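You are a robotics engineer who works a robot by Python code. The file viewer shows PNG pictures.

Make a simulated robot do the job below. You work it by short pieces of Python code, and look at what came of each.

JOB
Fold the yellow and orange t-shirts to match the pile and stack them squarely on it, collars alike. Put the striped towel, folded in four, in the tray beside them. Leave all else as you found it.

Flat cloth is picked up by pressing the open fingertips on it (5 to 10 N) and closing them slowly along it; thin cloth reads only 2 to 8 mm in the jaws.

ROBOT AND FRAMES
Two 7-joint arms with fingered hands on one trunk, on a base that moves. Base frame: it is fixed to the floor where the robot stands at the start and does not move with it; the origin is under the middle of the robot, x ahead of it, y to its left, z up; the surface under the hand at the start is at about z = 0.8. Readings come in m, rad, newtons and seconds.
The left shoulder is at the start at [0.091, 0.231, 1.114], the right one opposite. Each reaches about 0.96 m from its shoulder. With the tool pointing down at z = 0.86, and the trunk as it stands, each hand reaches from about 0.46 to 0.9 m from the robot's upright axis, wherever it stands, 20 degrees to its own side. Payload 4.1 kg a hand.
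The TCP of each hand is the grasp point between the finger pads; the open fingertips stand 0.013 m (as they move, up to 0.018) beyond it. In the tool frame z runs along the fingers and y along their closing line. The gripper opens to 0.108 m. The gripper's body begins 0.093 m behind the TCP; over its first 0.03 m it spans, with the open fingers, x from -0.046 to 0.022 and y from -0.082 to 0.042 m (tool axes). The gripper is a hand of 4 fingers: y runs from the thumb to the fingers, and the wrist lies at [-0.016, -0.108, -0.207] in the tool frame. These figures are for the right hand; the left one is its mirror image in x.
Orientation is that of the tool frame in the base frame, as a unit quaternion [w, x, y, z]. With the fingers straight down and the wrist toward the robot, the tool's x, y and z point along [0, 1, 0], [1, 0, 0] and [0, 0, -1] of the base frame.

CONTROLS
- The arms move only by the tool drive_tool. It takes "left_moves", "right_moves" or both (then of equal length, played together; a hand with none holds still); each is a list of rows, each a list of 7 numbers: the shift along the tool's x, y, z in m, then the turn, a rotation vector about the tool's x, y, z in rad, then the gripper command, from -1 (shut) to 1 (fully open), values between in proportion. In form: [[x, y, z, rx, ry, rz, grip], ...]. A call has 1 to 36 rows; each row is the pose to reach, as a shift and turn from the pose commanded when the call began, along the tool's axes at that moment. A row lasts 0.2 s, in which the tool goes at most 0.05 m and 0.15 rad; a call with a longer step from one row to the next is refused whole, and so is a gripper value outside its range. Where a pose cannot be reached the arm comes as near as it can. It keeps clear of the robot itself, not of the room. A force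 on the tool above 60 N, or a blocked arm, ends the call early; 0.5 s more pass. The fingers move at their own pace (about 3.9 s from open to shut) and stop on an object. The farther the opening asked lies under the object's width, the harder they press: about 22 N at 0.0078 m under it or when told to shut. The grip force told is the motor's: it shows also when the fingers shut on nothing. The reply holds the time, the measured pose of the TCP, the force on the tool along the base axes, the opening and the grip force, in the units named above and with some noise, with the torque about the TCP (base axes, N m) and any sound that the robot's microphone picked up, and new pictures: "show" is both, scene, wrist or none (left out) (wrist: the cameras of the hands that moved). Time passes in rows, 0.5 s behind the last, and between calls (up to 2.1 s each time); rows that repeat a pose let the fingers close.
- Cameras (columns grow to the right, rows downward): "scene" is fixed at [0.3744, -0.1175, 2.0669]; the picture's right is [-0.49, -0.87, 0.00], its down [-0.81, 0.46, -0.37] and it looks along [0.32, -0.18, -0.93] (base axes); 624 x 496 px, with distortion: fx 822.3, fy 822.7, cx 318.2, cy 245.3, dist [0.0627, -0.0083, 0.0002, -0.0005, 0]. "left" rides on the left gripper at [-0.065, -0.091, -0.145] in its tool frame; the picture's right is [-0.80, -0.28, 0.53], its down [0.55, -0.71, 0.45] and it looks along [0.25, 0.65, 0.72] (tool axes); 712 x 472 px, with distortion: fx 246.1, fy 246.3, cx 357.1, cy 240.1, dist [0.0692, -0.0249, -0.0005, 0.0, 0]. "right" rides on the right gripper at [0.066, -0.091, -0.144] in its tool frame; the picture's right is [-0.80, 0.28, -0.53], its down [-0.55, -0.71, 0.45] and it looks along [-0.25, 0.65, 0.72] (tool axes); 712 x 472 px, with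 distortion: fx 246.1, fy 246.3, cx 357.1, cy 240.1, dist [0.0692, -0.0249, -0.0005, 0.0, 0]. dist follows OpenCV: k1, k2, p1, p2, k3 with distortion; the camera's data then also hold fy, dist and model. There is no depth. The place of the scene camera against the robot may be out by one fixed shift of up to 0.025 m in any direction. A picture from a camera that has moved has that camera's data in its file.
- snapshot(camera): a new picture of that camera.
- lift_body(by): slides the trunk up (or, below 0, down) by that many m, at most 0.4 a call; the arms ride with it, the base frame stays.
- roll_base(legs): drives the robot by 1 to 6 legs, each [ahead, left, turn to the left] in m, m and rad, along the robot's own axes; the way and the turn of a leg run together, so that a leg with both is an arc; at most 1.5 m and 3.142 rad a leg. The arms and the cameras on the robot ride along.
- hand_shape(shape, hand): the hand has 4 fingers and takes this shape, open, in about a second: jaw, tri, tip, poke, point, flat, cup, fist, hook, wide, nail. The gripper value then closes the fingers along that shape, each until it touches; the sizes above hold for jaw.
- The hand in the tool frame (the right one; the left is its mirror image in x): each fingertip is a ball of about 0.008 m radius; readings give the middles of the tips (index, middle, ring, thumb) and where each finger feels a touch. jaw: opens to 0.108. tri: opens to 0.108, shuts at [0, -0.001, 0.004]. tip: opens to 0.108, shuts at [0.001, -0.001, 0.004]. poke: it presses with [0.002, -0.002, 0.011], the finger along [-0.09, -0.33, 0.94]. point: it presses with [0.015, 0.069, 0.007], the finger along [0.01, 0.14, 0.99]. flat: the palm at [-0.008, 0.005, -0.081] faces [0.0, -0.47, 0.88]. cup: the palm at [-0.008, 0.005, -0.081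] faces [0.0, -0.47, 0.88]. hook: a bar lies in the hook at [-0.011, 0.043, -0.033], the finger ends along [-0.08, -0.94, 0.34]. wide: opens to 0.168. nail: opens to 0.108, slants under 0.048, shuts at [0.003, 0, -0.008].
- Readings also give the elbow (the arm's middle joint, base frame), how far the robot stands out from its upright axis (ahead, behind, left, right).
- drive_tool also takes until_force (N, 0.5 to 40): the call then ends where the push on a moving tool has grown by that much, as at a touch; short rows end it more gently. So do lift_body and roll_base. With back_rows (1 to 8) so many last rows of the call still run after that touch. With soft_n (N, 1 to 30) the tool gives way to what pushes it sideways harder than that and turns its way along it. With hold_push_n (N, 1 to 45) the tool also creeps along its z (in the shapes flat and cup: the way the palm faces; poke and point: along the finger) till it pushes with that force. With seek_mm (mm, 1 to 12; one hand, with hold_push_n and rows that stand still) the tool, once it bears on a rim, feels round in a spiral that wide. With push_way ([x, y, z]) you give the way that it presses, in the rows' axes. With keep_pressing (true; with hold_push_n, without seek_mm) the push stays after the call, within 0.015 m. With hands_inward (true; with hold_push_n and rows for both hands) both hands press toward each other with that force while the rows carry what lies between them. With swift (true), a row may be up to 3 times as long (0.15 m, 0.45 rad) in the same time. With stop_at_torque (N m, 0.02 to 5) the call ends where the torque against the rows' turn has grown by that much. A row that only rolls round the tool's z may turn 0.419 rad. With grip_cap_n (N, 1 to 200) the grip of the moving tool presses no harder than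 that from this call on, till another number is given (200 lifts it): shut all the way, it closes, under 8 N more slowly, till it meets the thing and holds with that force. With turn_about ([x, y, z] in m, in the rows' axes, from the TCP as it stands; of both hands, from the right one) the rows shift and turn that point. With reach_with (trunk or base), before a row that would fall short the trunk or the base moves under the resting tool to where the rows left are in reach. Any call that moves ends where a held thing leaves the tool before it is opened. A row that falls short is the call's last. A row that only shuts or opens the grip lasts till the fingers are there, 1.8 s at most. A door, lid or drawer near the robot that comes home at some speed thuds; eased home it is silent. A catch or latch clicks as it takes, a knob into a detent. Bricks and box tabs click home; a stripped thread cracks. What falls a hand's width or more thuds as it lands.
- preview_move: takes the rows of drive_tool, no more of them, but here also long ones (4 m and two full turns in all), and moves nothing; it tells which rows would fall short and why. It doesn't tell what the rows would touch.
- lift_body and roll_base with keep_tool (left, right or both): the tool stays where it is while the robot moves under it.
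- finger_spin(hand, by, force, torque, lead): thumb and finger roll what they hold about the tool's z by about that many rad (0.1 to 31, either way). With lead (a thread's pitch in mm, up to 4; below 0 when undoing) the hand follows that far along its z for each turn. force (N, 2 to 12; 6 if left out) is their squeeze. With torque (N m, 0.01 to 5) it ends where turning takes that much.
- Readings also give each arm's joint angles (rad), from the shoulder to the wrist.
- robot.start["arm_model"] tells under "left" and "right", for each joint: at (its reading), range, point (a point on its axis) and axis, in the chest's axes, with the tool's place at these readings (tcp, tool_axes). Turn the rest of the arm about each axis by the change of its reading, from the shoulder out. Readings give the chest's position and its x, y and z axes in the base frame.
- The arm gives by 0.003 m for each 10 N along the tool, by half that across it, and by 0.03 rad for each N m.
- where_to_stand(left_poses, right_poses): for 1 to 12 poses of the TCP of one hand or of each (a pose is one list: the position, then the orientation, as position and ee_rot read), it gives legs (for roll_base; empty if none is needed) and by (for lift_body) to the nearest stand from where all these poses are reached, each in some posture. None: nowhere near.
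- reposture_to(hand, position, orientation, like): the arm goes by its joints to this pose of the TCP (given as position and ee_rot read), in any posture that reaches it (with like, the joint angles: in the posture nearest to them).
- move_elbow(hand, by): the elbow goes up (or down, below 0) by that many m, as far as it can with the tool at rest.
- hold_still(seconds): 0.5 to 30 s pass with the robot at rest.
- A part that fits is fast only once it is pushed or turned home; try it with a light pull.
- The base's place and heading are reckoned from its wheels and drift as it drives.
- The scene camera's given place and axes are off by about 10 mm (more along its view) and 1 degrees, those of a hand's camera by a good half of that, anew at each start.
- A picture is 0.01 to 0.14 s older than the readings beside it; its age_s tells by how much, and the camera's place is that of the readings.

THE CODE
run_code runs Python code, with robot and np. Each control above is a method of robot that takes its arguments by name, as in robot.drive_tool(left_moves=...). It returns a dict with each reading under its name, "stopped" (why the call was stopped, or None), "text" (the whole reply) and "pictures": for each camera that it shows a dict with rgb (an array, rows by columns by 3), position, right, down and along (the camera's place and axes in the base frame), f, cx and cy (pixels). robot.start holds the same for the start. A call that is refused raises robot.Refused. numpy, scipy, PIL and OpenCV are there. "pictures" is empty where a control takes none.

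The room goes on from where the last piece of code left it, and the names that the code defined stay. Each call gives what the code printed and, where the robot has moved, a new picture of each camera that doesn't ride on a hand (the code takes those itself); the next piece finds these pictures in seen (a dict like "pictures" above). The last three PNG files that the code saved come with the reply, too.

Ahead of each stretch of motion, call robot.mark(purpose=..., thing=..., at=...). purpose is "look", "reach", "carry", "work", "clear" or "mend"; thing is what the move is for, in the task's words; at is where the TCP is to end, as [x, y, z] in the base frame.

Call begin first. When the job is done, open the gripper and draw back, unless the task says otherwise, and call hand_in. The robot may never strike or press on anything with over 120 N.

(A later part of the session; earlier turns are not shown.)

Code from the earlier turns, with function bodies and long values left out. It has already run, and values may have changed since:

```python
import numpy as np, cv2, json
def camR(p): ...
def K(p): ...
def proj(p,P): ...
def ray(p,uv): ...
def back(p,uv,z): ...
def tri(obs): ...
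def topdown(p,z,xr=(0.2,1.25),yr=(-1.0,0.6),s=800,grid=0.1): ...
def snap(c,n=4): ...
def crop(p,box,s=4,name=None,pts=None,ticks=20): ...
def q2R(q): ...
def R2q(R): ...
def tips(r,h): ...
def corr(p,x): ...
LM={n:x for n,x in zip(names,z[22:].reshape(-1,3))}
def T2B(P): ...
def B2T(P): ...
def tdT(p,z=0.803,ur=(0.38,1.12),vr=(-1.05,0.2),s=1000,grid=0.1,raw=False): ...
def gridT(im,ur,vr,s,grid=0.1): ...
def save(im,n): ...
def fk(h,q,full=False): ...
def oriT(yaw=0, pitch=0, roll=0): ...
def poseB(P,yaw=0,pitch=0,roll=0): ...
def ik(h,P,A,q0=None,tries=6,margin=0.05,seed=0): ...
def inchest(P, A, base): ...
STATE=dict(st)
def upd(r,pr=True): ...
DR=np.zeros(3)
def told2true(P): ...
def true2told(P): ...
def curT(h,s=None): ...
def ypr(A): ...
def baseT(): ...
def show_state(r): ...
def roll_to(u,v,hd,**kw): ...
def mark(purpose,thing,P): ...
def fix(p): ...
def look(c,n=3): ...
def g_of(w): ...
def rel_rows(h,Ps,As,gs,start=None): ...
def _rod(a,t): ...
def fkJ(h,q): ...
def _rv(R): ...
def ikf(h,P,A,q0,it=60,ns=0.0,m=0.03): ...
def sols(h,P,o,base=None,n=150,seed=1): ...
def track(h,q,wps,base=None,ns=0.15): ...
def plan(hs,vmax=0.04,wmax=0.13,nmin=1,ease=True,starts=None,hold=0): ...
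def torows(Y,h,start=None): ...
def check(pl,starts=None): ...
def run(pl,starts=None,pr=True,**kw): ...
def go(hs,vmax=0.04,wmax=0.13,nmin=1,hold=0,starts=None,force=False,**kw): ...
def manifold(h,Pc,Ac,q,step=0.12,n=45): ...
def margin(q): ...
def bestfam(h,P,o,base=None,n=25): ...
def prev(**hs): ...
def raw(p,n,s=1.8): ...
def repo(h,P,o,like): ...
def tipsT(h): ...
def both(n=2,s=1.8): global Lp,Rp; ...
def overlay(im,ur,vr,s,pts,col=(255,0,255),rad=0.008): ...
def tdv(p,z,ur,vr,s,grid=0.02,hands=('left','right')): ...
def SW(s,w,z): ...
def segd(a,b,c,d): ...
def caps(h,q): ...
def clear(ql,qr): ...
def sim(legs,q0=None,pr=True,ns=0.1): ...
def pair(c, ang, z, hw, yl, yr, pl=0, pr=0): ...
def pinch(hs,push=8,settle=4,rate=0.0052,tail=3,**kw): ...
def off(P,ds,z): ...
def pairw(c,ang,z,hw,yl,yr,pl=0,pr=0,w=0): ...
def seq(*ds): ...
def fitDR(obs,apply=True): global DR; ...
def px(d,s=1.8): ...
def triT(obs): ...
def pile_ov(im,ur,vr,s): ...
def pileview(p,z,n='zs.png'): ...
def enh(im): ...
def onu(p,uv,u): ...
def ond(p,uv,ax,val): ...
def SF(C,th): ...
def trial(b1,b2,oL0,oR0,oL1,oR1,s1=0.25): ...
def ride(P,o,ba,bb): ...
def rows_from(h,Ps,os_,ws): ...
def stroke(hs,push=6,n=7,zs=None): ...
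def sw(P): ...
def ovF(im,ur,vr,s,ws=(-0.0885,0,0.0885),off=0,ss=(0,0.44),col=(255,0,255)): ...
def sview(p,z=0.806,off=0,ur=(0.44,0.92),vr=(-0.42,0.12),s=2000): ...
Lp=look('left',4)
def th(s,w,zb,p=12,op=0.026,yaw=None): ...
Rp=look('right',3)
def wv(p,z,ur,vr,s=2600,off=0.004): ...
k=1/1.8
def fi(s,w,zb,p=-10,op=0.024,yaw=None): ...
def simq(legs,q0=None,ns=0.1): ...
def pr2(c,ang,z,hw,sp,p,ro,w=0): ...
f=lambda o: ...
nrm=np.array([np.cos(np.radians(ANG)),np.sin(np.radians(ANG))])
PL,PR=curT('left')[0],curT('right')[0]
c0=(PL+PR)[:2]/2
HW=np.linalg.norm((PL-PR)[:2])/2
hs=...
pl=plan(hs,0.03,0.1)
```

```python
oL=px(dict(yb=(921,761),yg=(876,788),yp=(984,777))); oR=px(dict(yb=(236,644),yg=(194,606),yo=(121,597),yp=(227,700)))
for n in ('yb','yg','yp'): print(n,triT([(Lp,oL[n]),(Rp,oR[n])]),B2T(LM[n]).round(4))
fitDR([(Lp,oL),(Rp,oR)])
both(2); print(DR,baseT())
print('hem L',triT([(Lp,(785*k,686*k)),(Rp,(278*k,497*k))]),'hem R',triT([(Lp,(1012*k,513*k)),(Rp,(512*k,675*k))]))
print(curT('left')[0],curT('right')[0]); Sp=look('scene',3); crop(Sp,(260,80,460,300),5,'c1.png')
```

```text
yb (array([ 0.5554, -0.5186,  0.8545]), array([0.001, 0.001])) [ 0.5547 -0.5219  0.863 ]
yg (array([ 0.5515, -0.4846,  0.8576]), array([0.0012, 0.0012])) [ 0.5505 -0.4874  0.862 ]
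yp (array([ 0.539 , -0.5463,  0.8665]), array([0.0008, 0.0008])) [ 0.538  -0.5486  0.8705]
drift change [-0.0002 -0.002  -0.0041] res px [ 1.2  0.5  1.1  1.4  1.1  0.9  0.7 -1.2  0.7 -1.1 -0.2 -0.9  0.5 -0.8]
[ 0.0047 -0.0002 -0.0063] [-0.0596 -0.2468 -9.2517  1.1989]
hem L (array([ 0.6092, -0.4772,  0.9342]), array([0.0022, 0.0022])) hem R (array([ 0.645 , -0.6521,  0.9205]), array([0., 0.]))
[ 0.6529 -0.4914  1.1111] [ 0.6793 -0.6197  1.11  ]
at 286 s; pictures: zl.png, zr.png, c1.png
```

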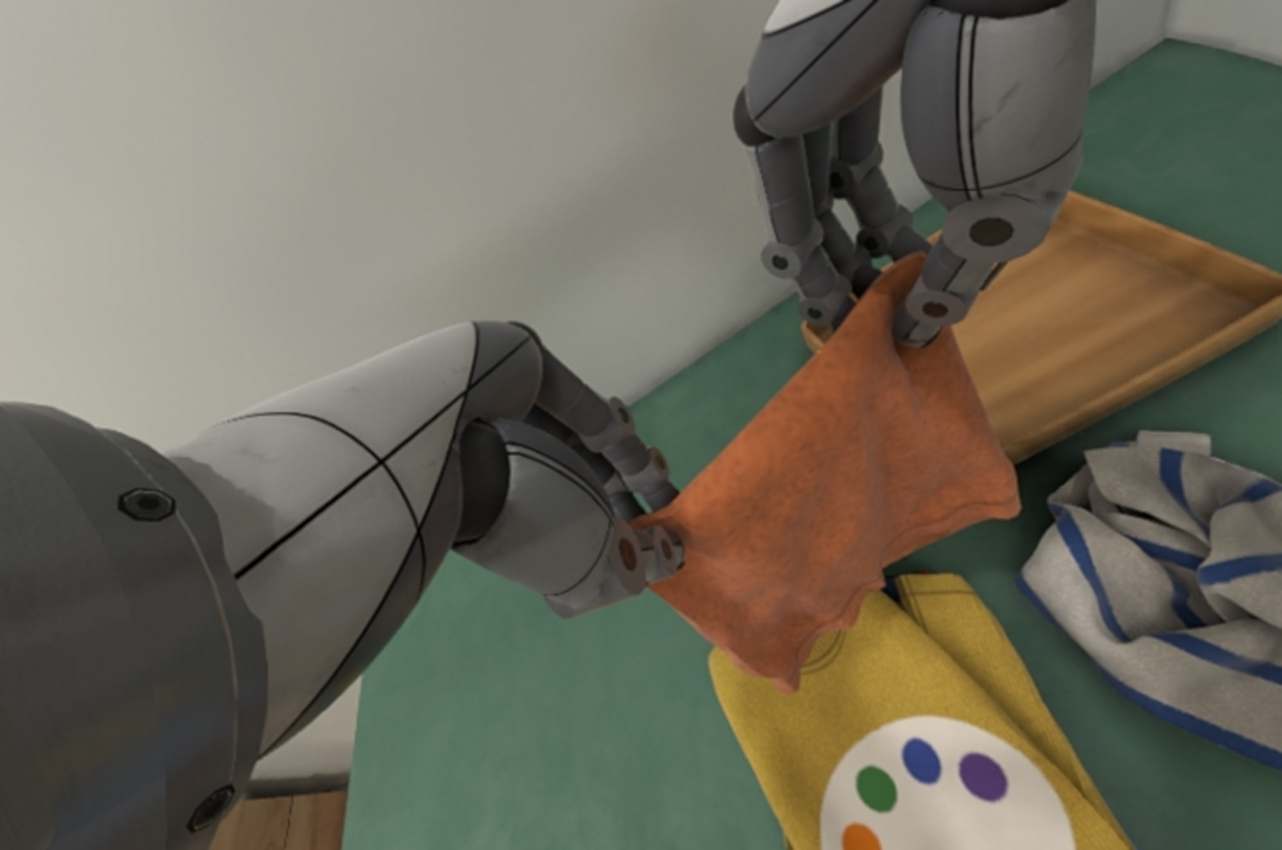

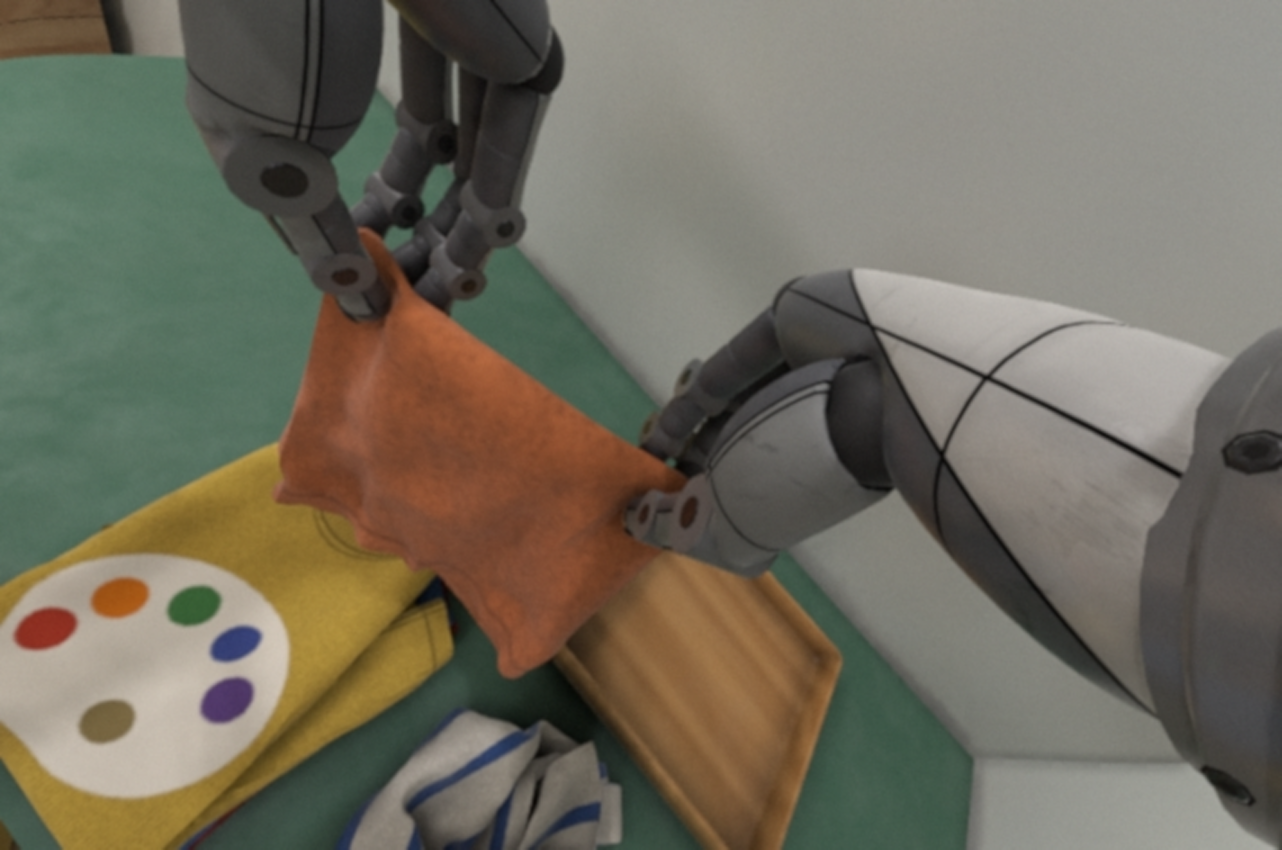

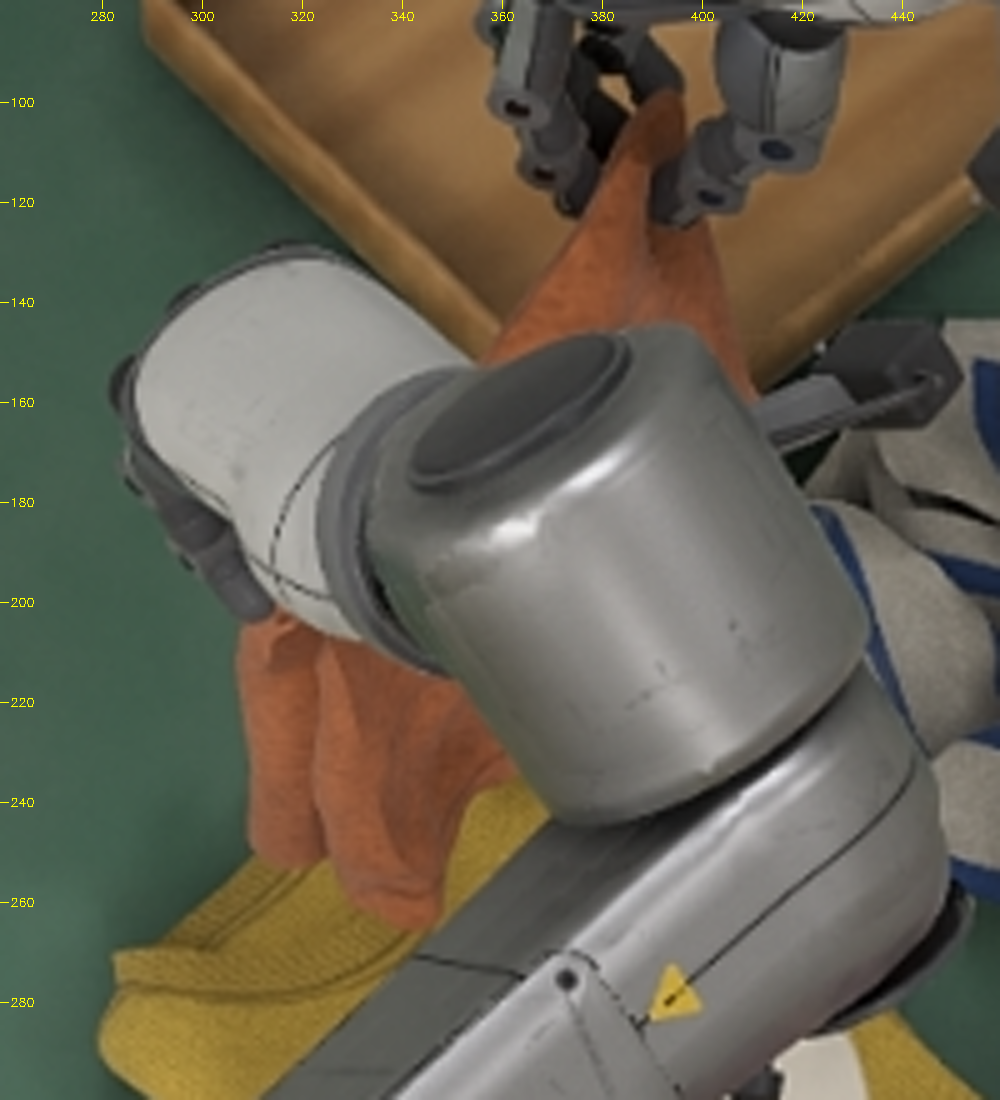

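```python
def pv(u): return (u,-0.511+(u-0.5655)*np.tan(np.radians(1.7)))
H2=HW+0.001
hs=seq(pr2((0.735,-0.522),5,1.085,H2,12,4,4),pr2(pv(0.762),1.5,1.035,H2,12,8,4),pr2(pv(0.745),1.5,1.024,H2,12,10,4),pr2(pv(0.69),1.5,1.019,H2,12,14,4),pr2(pv(0.63),1.5,1.002,H2,12,18,4),pr2(pv(0.57),1.5,0.967,H2,12,21,4),pr2(pv(0.522),1.5,0.922,H2,12,22,4))
pl=plan(hs,0.022,0.1); q=sim([(baseT(),{h:(pl[h][k_,:3],pl[h][k_,3:6]) for h in pl}) for k_ in list(range(1,len(pl['left']),4))+[-1]]+[(baseT(),{h:v[:2] for h,v in pr2(pv(0.487),1.5,0.895,H2,12,22,4).items()}),(baseT(),{h:v[:2] for h,v in pr2(pv(0.44),1.5,0.9,H2,12,0,4).items()})])
assert check(pl); r=run(pl)
both(3); Sp=look('scene',3); pileview(Sp,0.87,'c1.png')
```

```text
l err 0.000 m 0.71 [ 1.8  0.3 -1.4  1.2  1.1 -1.3  1.5] ez 1.29 | r err 0.000 m 1.07 [ 1.6  1.  -1.4  1.3  1.8 -0.9  0.1] ez 1.30 | clr 0.021
 l err 0.000 m 0.76 [ 1.7  0.4 -1.5  1.1  1.1 -1.1  1.3] ez 1.26 | r err 0.000 m 1.12 [ 1.6  0.9 -1.4  1.2  1.7 -0.8  0.3] ez 1.28 | clr 0.026
 l err 0.000 m 0.84 [ 1.6  0.4 -1.5  1.4  0.8 -1.1  1.5] ez 1.22 | r err 0.000 m 1.05 [ 1.5  1.  -1.5  1.5  1.3 -0.5  0.7] ez 1.25 | clr 0.032
 l err 0.000 m 0.70 [ 1.5  0.5 -1.5  1.7  0.5 -1.3  1.8] ez 1.20 | r err 0.000 m 0.68 [ 1.2  1.2 -1.4  1.8  0.8 -0.5  1.1] ez 1.21 | clr 0.037
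 l err 0.000 m 0.52 [ 1.4  0.4 -1.6  1.9  0.3 -1.5  1.9] ez 1.16 | r err 0.000 m 0.49 [ 1.   1.3 -1.3  2.   0.4 -0.5  1.2] ez 1.17 | clr 0.040
 l err 0.000 m 0.41 [ 1.3  0.4 -1.6  1.9  0.2 -1.6  2. ] ez 1.11 | r err 0.000 m 0.42 [ 0.7  1.3 -1.2  2.1  0.2 -0.5  1.3] ez 1.13 | clr 0.041
 l err 0.000 m 0.40 [ 1.3  0.4 -1.6  1.9  0.2 -1.6  2. ] ez 1.11 | r err 0.000 m 0.42 [ 0.7  1.3 -1.2  2.1  0.2 -0.5  1.3] ez 1.13 | clr 0.041
 l err 0.000 m 0.33 [ 1.2  0.3 -1.6  1.9  0.1 -1.7  2. ] ez 1.07 | r err 0.000 m 0.38 [ 0.6  1.3 -1.1  2.1  0.  -0.5  1.4] ez 1.11 | clr 0.041
 l err 0.000 m 0.31 [ 1.2  0.3 -1.4  2.   0.6 -1.7  1.9] ez 1.08 | r err 0.000 m 0.23 [ 1.   1.4 -1.4  2.3  0.7 -0.8  1.1] ez 1.20 | clr 0.020
preview 22 rows: ['every row is in reach']
t 291.7 stopped: None | base [-0.06  -0.247 -9.252  1.199]
 left  P [ 0.5196 -0.449   0.9224] ypr [-10.4  21.8  -3.9] F [-0.8  1.  -0.5] w 0.0023 gf 10.3 q [ 1.39  0.38 -1.7   1.96  0.27 -1.61  2.08] elb [ 0.44 -0.06  1.14]
 right P [ 0.5225 -0.5803  0.9219] ypr [13.6 21.8  4.2] F [ 0.1 -0.5  0.5] w 0.0059 gf 10.2 q [ 0.78  1.33 -1.25  2.12  0.07 -0.52  1.46] elb [ 0.1  -0.85  1.15]
  > left joints allow a turn about the tool's z of: [3.491, -1.047]
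  > right joints allow a turn about the tool's z of: [1.047, -5.585]
at 293 s; pictures: scene, zl.png, zr.png, c1.png
```

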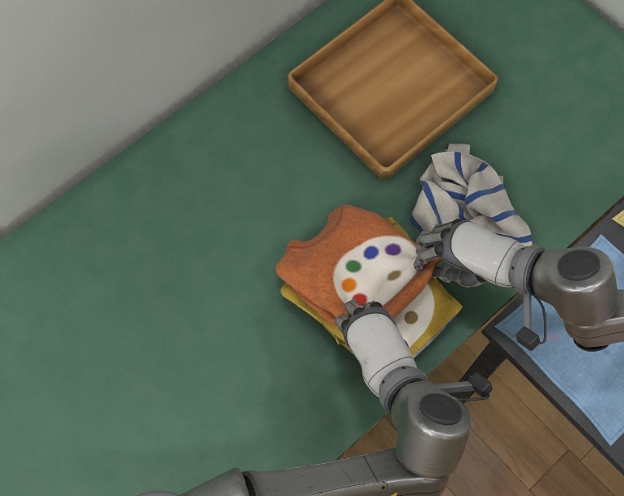

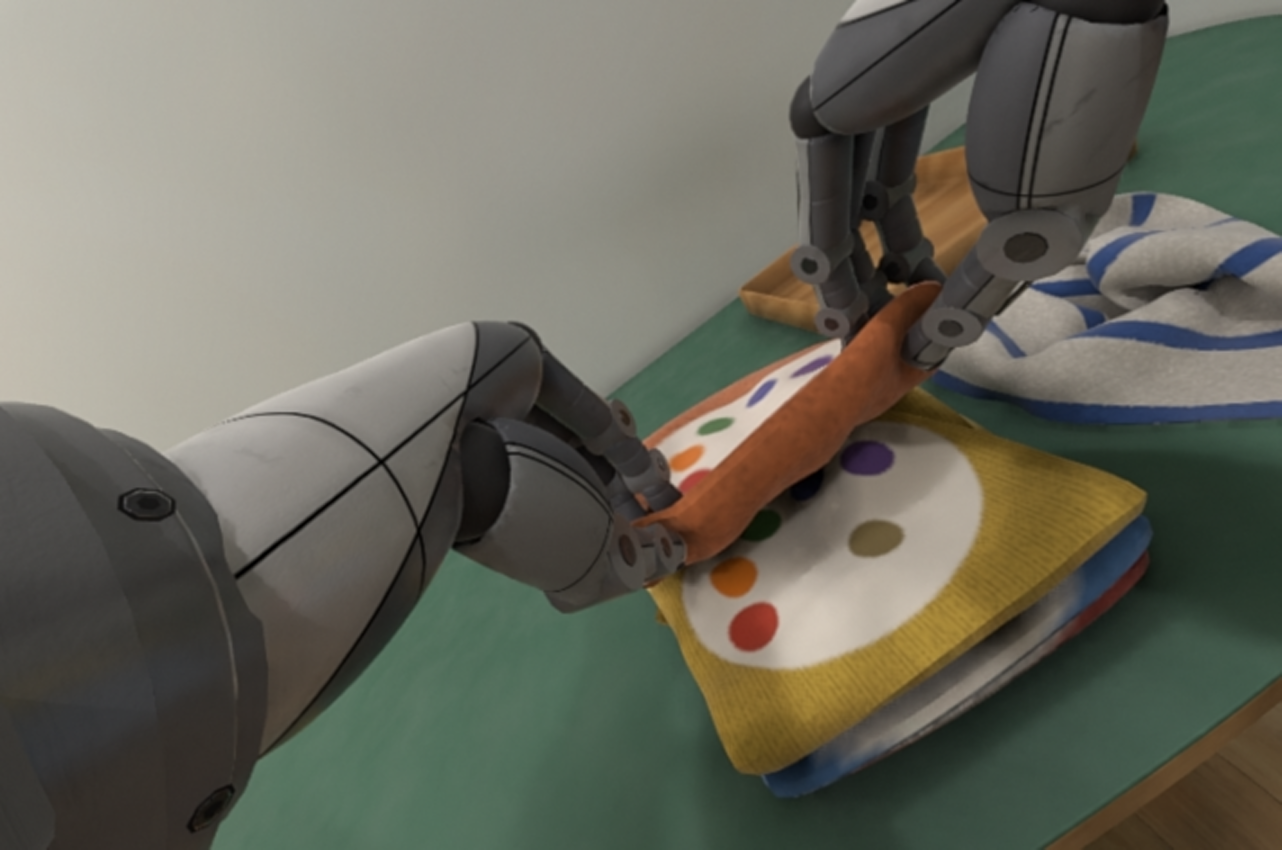

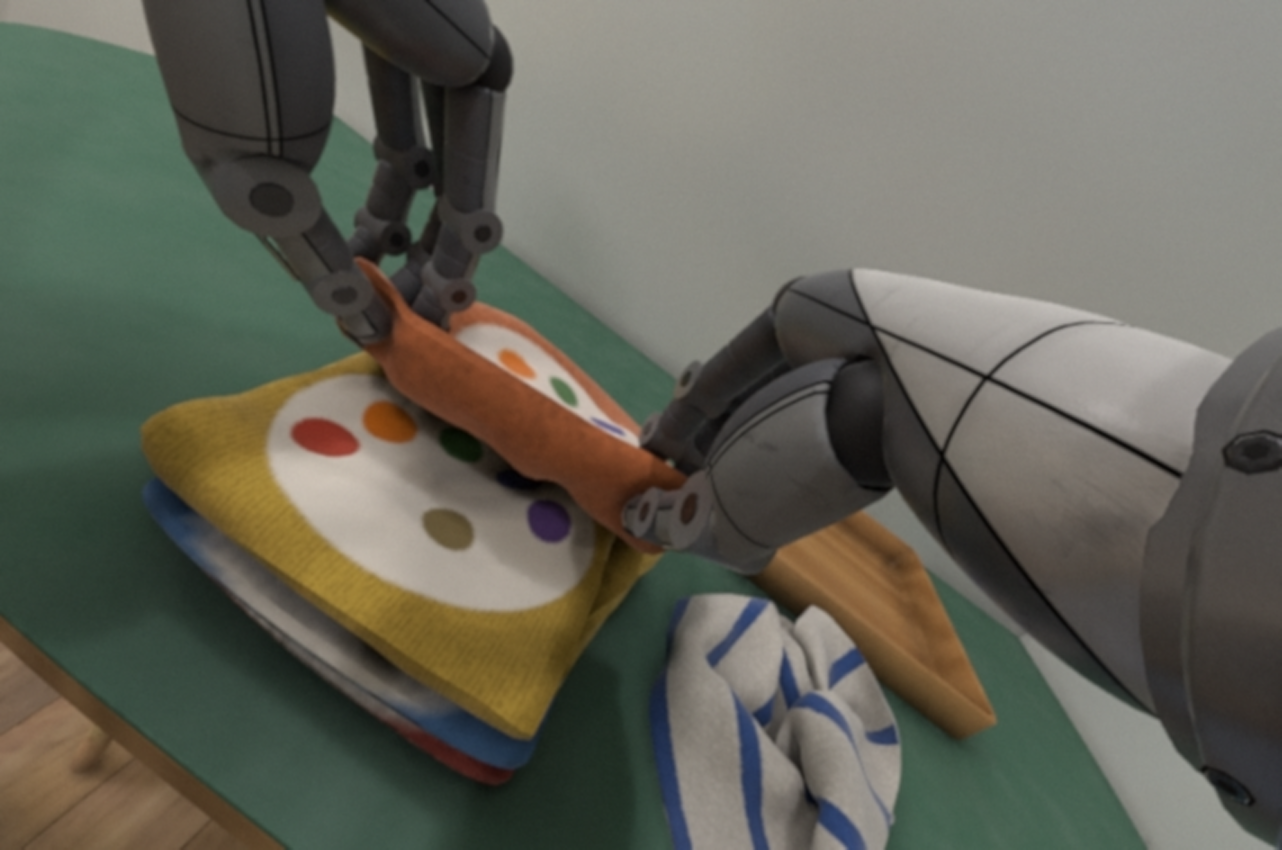

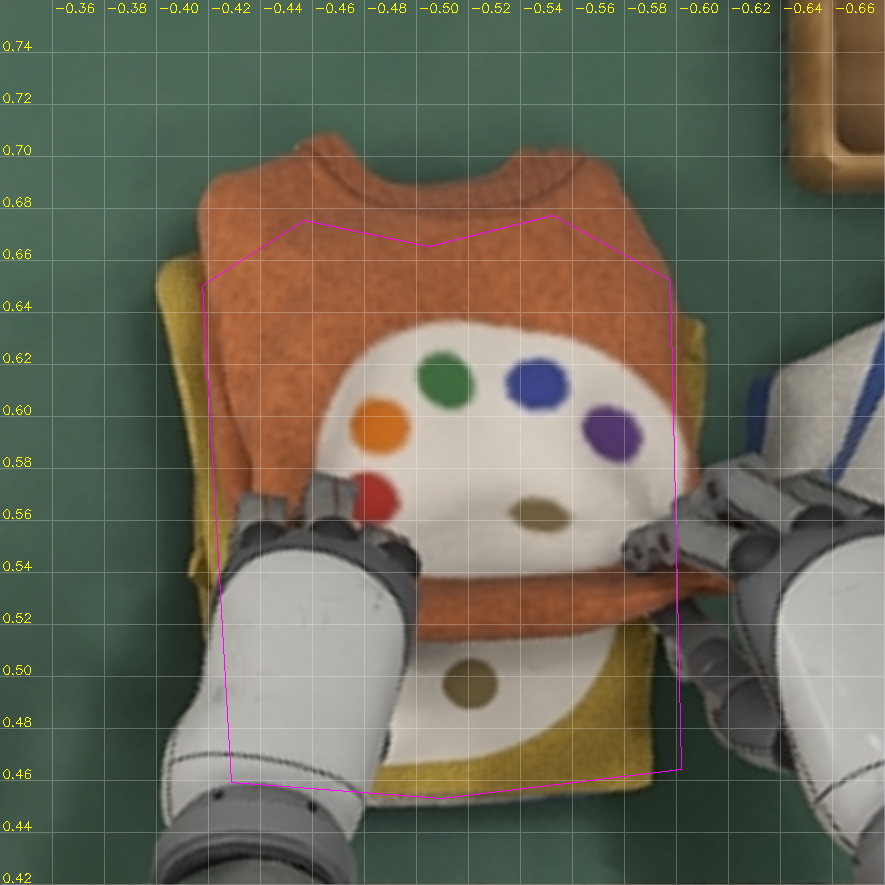

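```python
r=go(seq(pr2(pv(0.500),1.5,0.908,H2,12,22,4),pr2(pv(0.483),1.5,0.899,H2,12,22,4)),vmax=0.01)
both(3); Sp=look('scene',3); pileview(Sp,0.88,'c1.png')
```

```text
preview 6 rows: ['every row is in reach']
t 296.9 stopped: None | base [-0.06  -0.247 -9.137  1.199]
 left  P [ 0.4814 -0.4464  0.8988] ypr [-10.3  22.1  -4.3] F [-0.7  0.2 -0.5] w 0.0023 gf 9.9 q [ 1.34  0.33 -1.74  2.    0.21 -1.69  2.13] elb [ 0.44 -0.07  1.12]
 right P [ 0.4857 -0.5786  0.899 ] ypr [13.2 22.   3.8] F [-0.2  0.7  2.1] w 0.0059 gf 9.3 q [ 0.63  1.34 -1.19  2.17 -0.07 -0.55  1.5 ] elb [ 0.07 -0.86  1.13]
  > left joints allow a turn about the tool's z of: [3.491, -0.873]
  > right joints allow a turn about the tool's z of: [1.047, -5.585]
at 298 s; pictures: scene, zl.png, zr.png, c1.png
```

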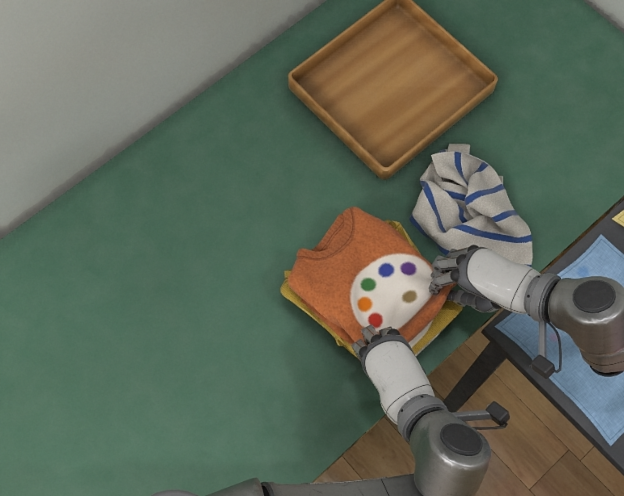

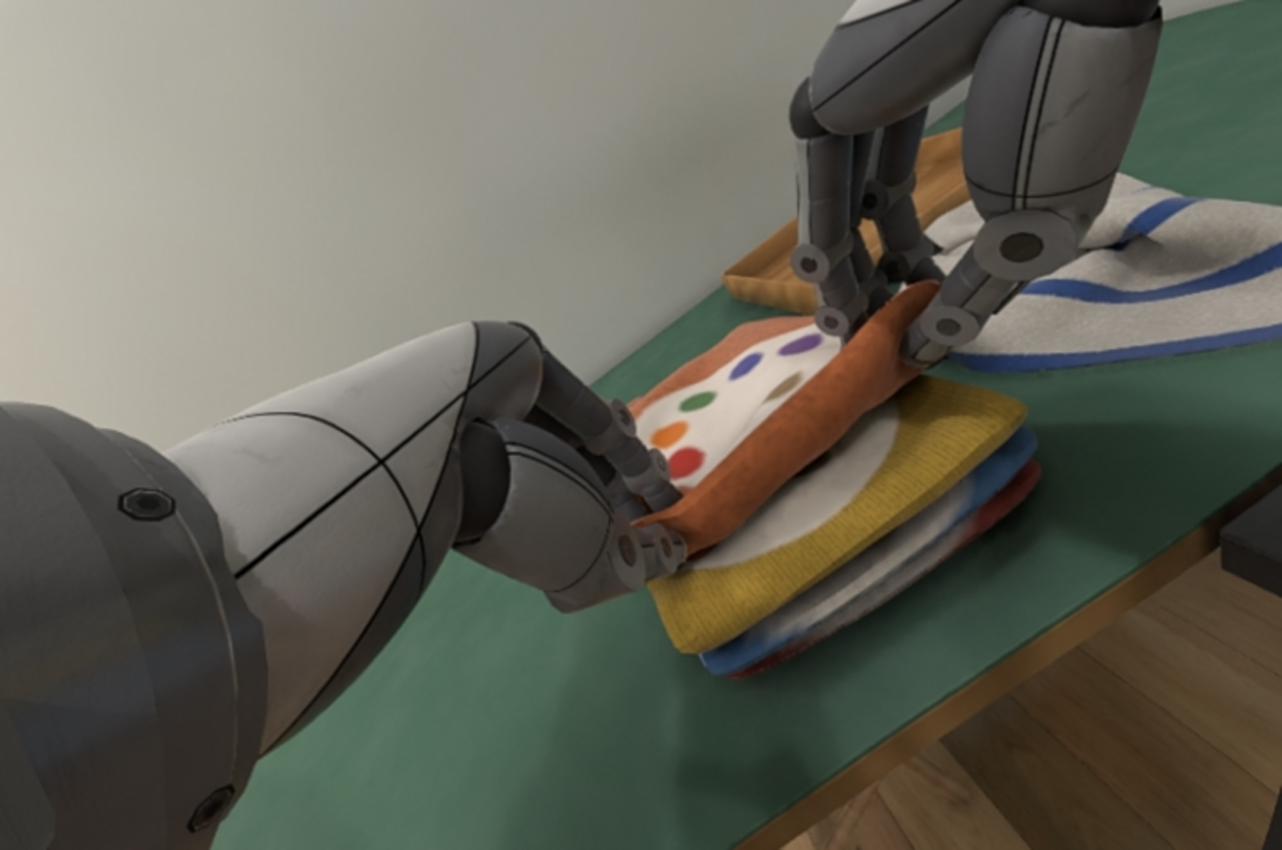

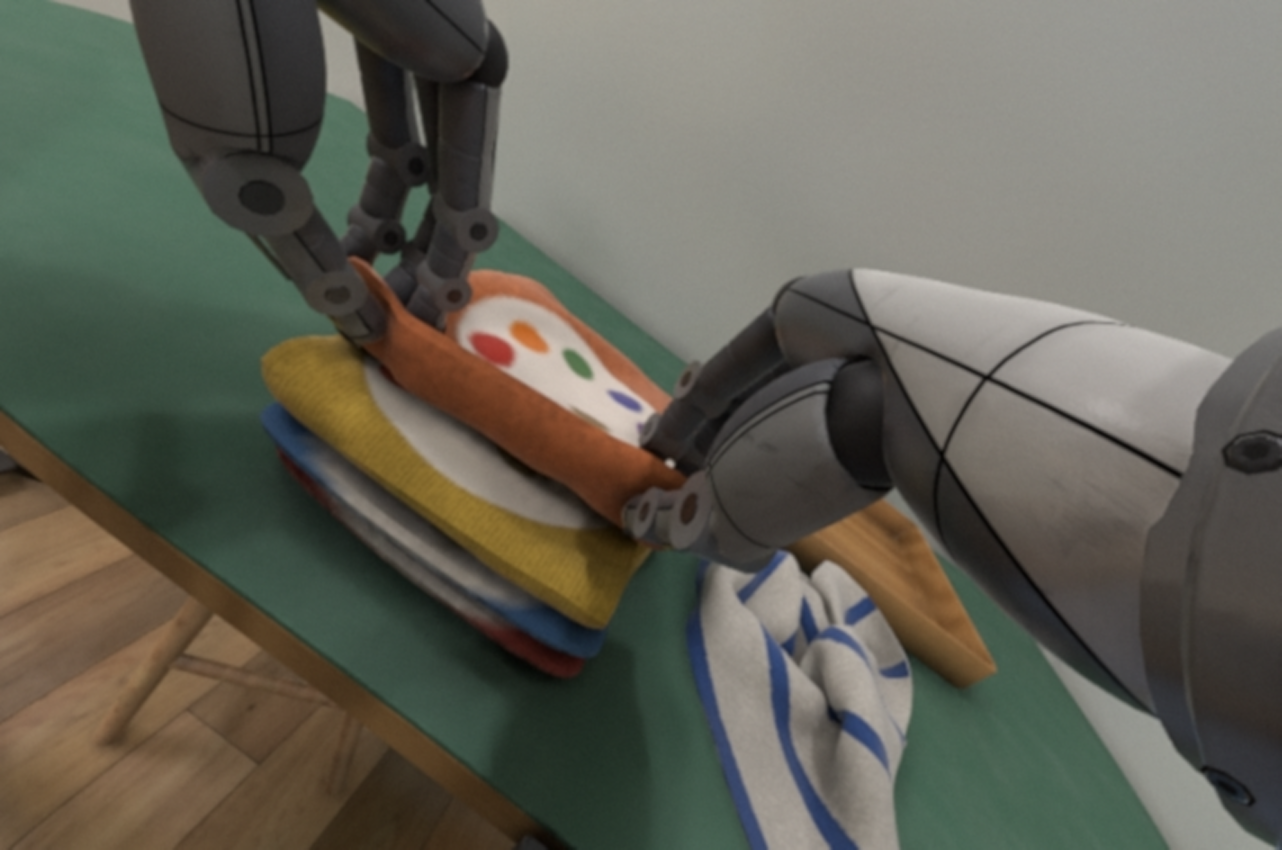

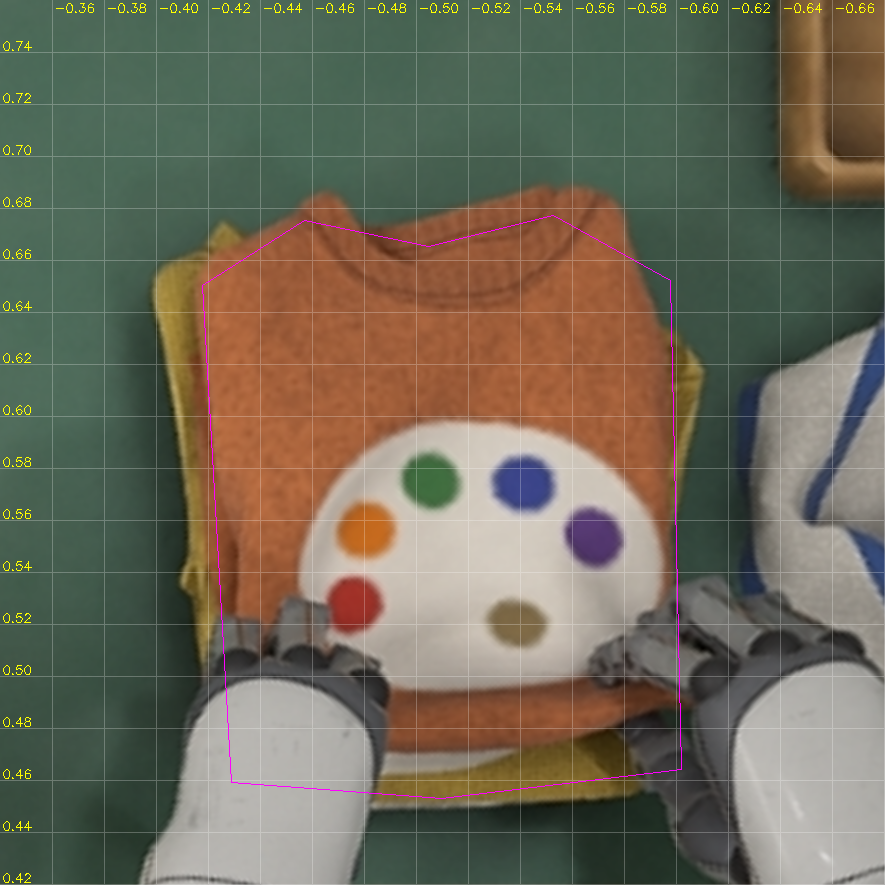

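```python
mark('clear','orange t-shirt',(0.47,-0.60,0.99))
hs=seq(pr2(pv(0.473),1.5,0.902,H2,12,12,4,0.02),pr2(pv(0.459),1.5,0.903,H2,12,2,4,0.036),pr2(pv(0.436),1.5,0.902,H2,12,-2,4,0.04),pr2(pv(0.442),1.5,0.945,H2+0.008,14,0,3,0.04),pr2((0.485,-0.52),1.5,1.0,H2+0.04,14,0,0,0.04))
r=go(hs,vmax=0.025)
both(3); Sp=look('scene',3); pileview(Sp,0.88,'c1.png')
```

```text
preview 14 rows: ['every row is in reach']
t 301.7 stopped: None | base [-0.06  -0.247 -9.252  1.2  ]
 left  P [ 0.4821 -0.4146  1.0003] ypr [-12.9  -0.    0. ] F [-1.1 -0.1 -0.2] w 0.0373 gf 0.1 q [ 1.49  0.5  -1.39  2.1   0.86 -1.65  1.84] elb [ 0.45 -0.03  1.21]
 right P [ 0.4874 -0.626   1.0008] ypr [15.8  0.3  0. ] F [-0.1 -0.9  0.1] w 0.0393 gf 0.1 q [ 1.35  1.51 -1.51  2.24  1.06 -0.74  0.86] elb [ 0.1  -0.85  1.28]
  > left joints allow a turn about the tool's z of: [4.538, -1.571]
  > right joints allow a turn about the tool's z of: [2.094, -3.665]
at 302 s; pictures: scene, zl.png, zr.png, c1.png
```

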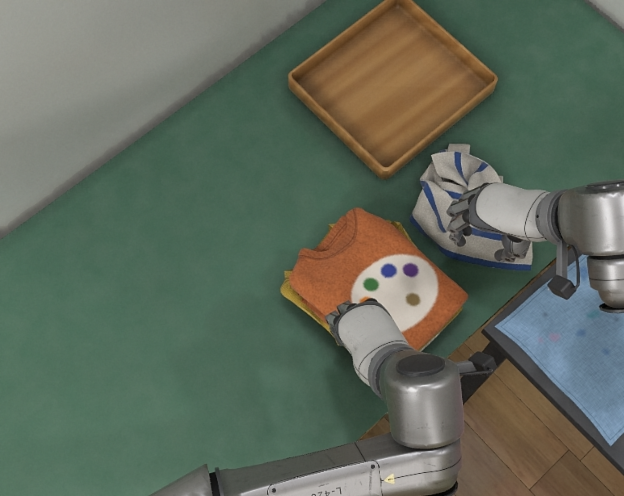

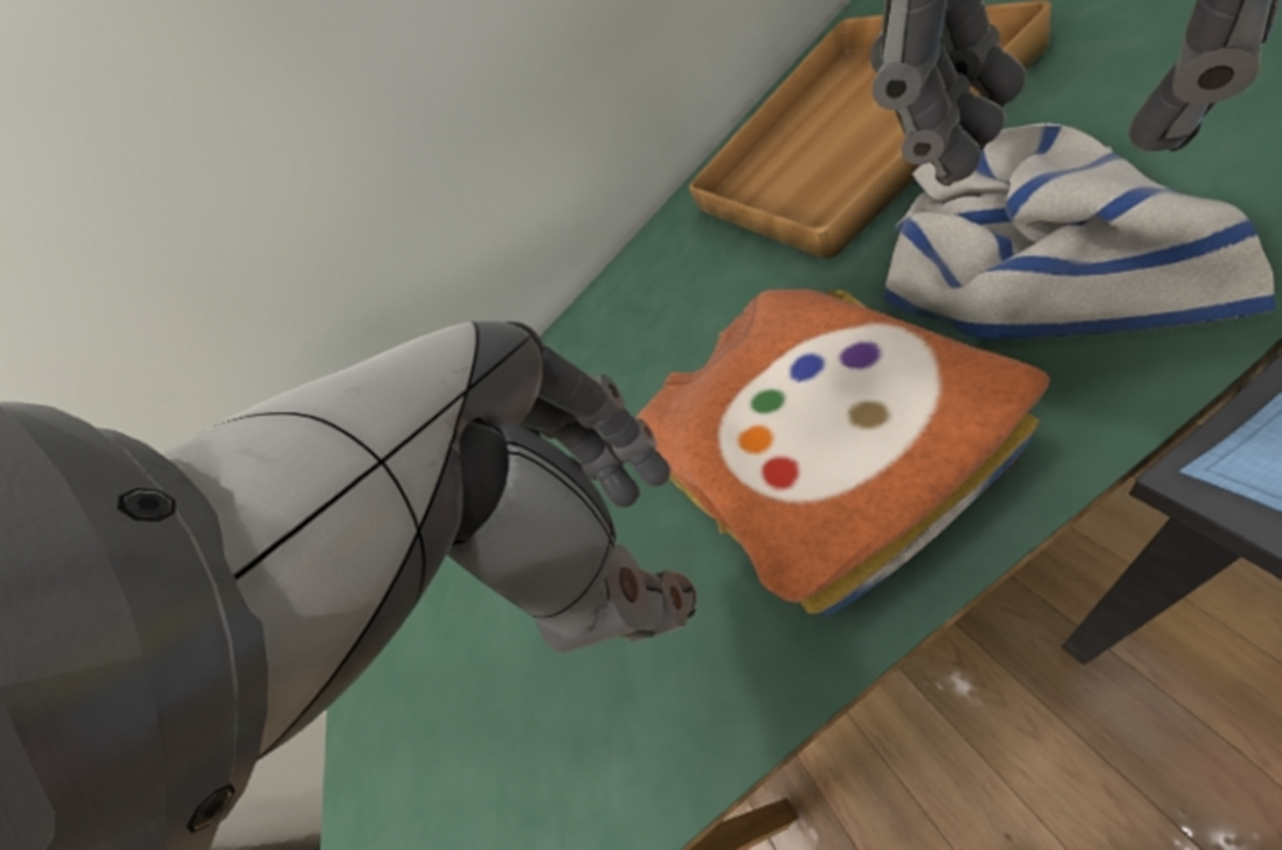

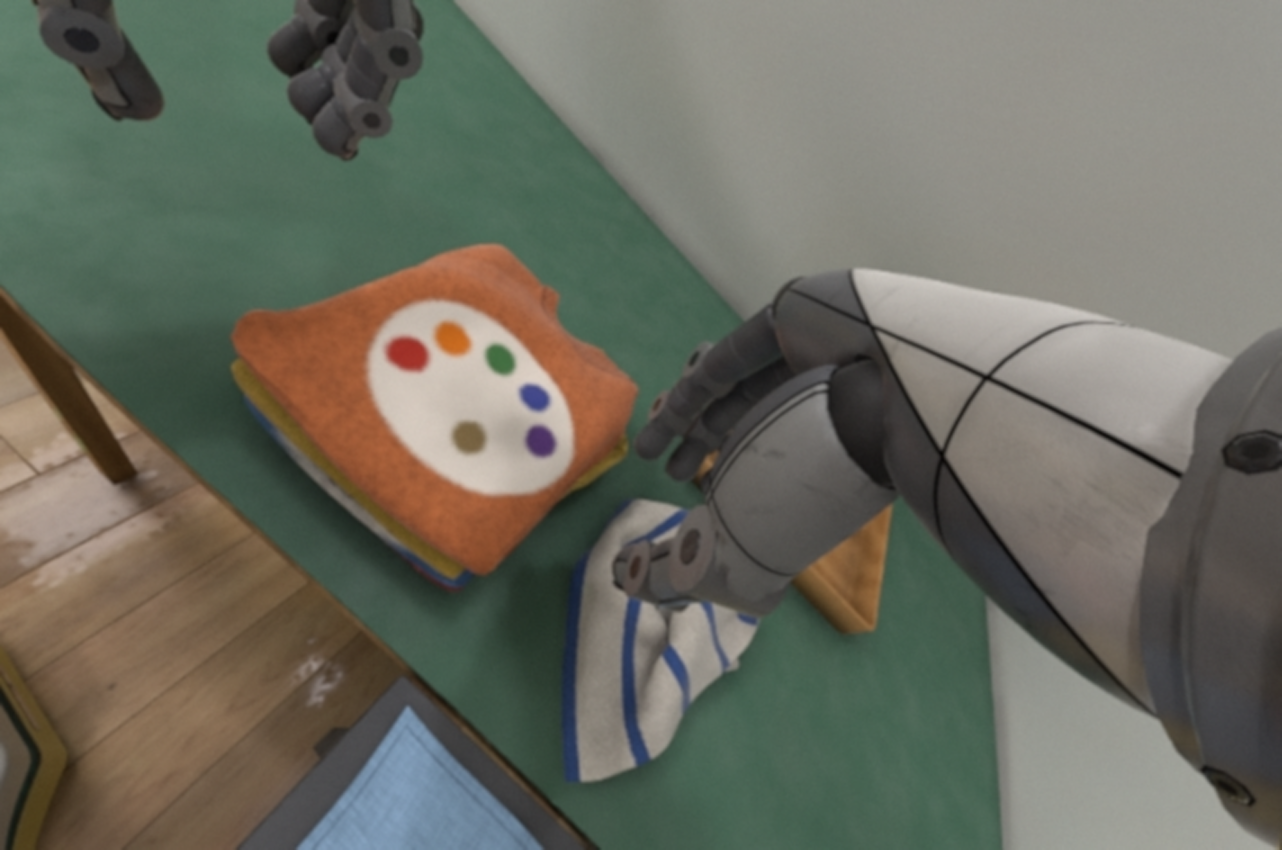

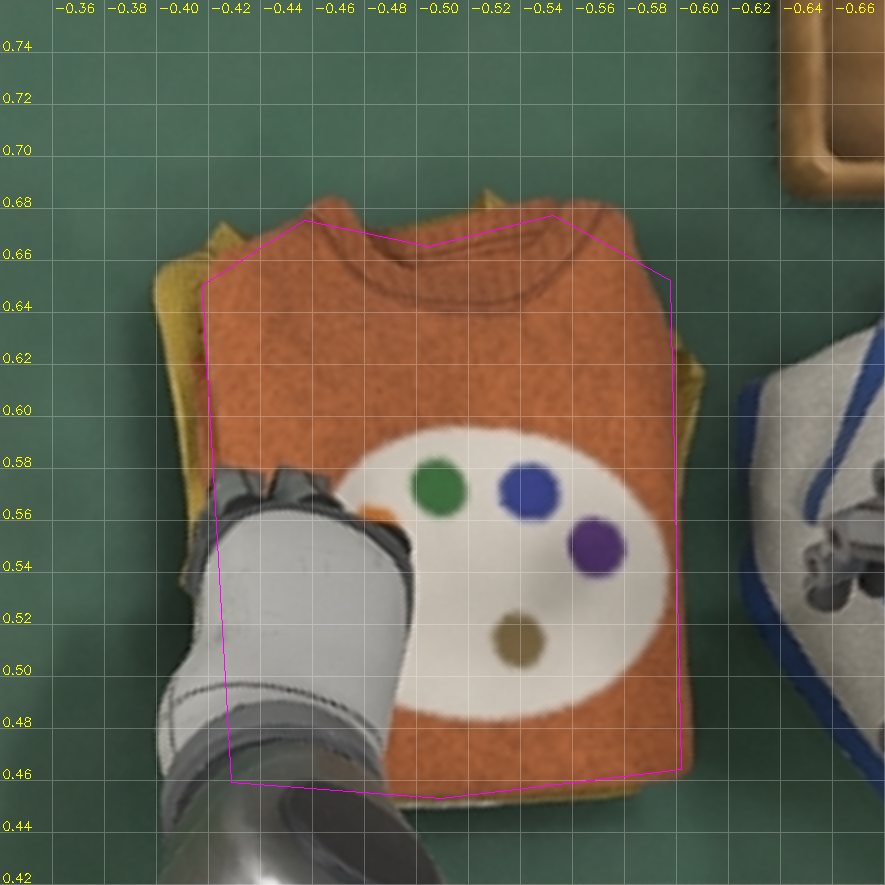

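```python
import inspect
Sp=look('scene',4); Lp=look('left',3); Rp=look('right',3)
raw(Sp,'zs.png',2); raw(Lp,'zl.png',1.8); raw(Rp,'zr.png',1.8)
```

```text
at 302 s; pictures: zs.png, zl.png, zr.png
```

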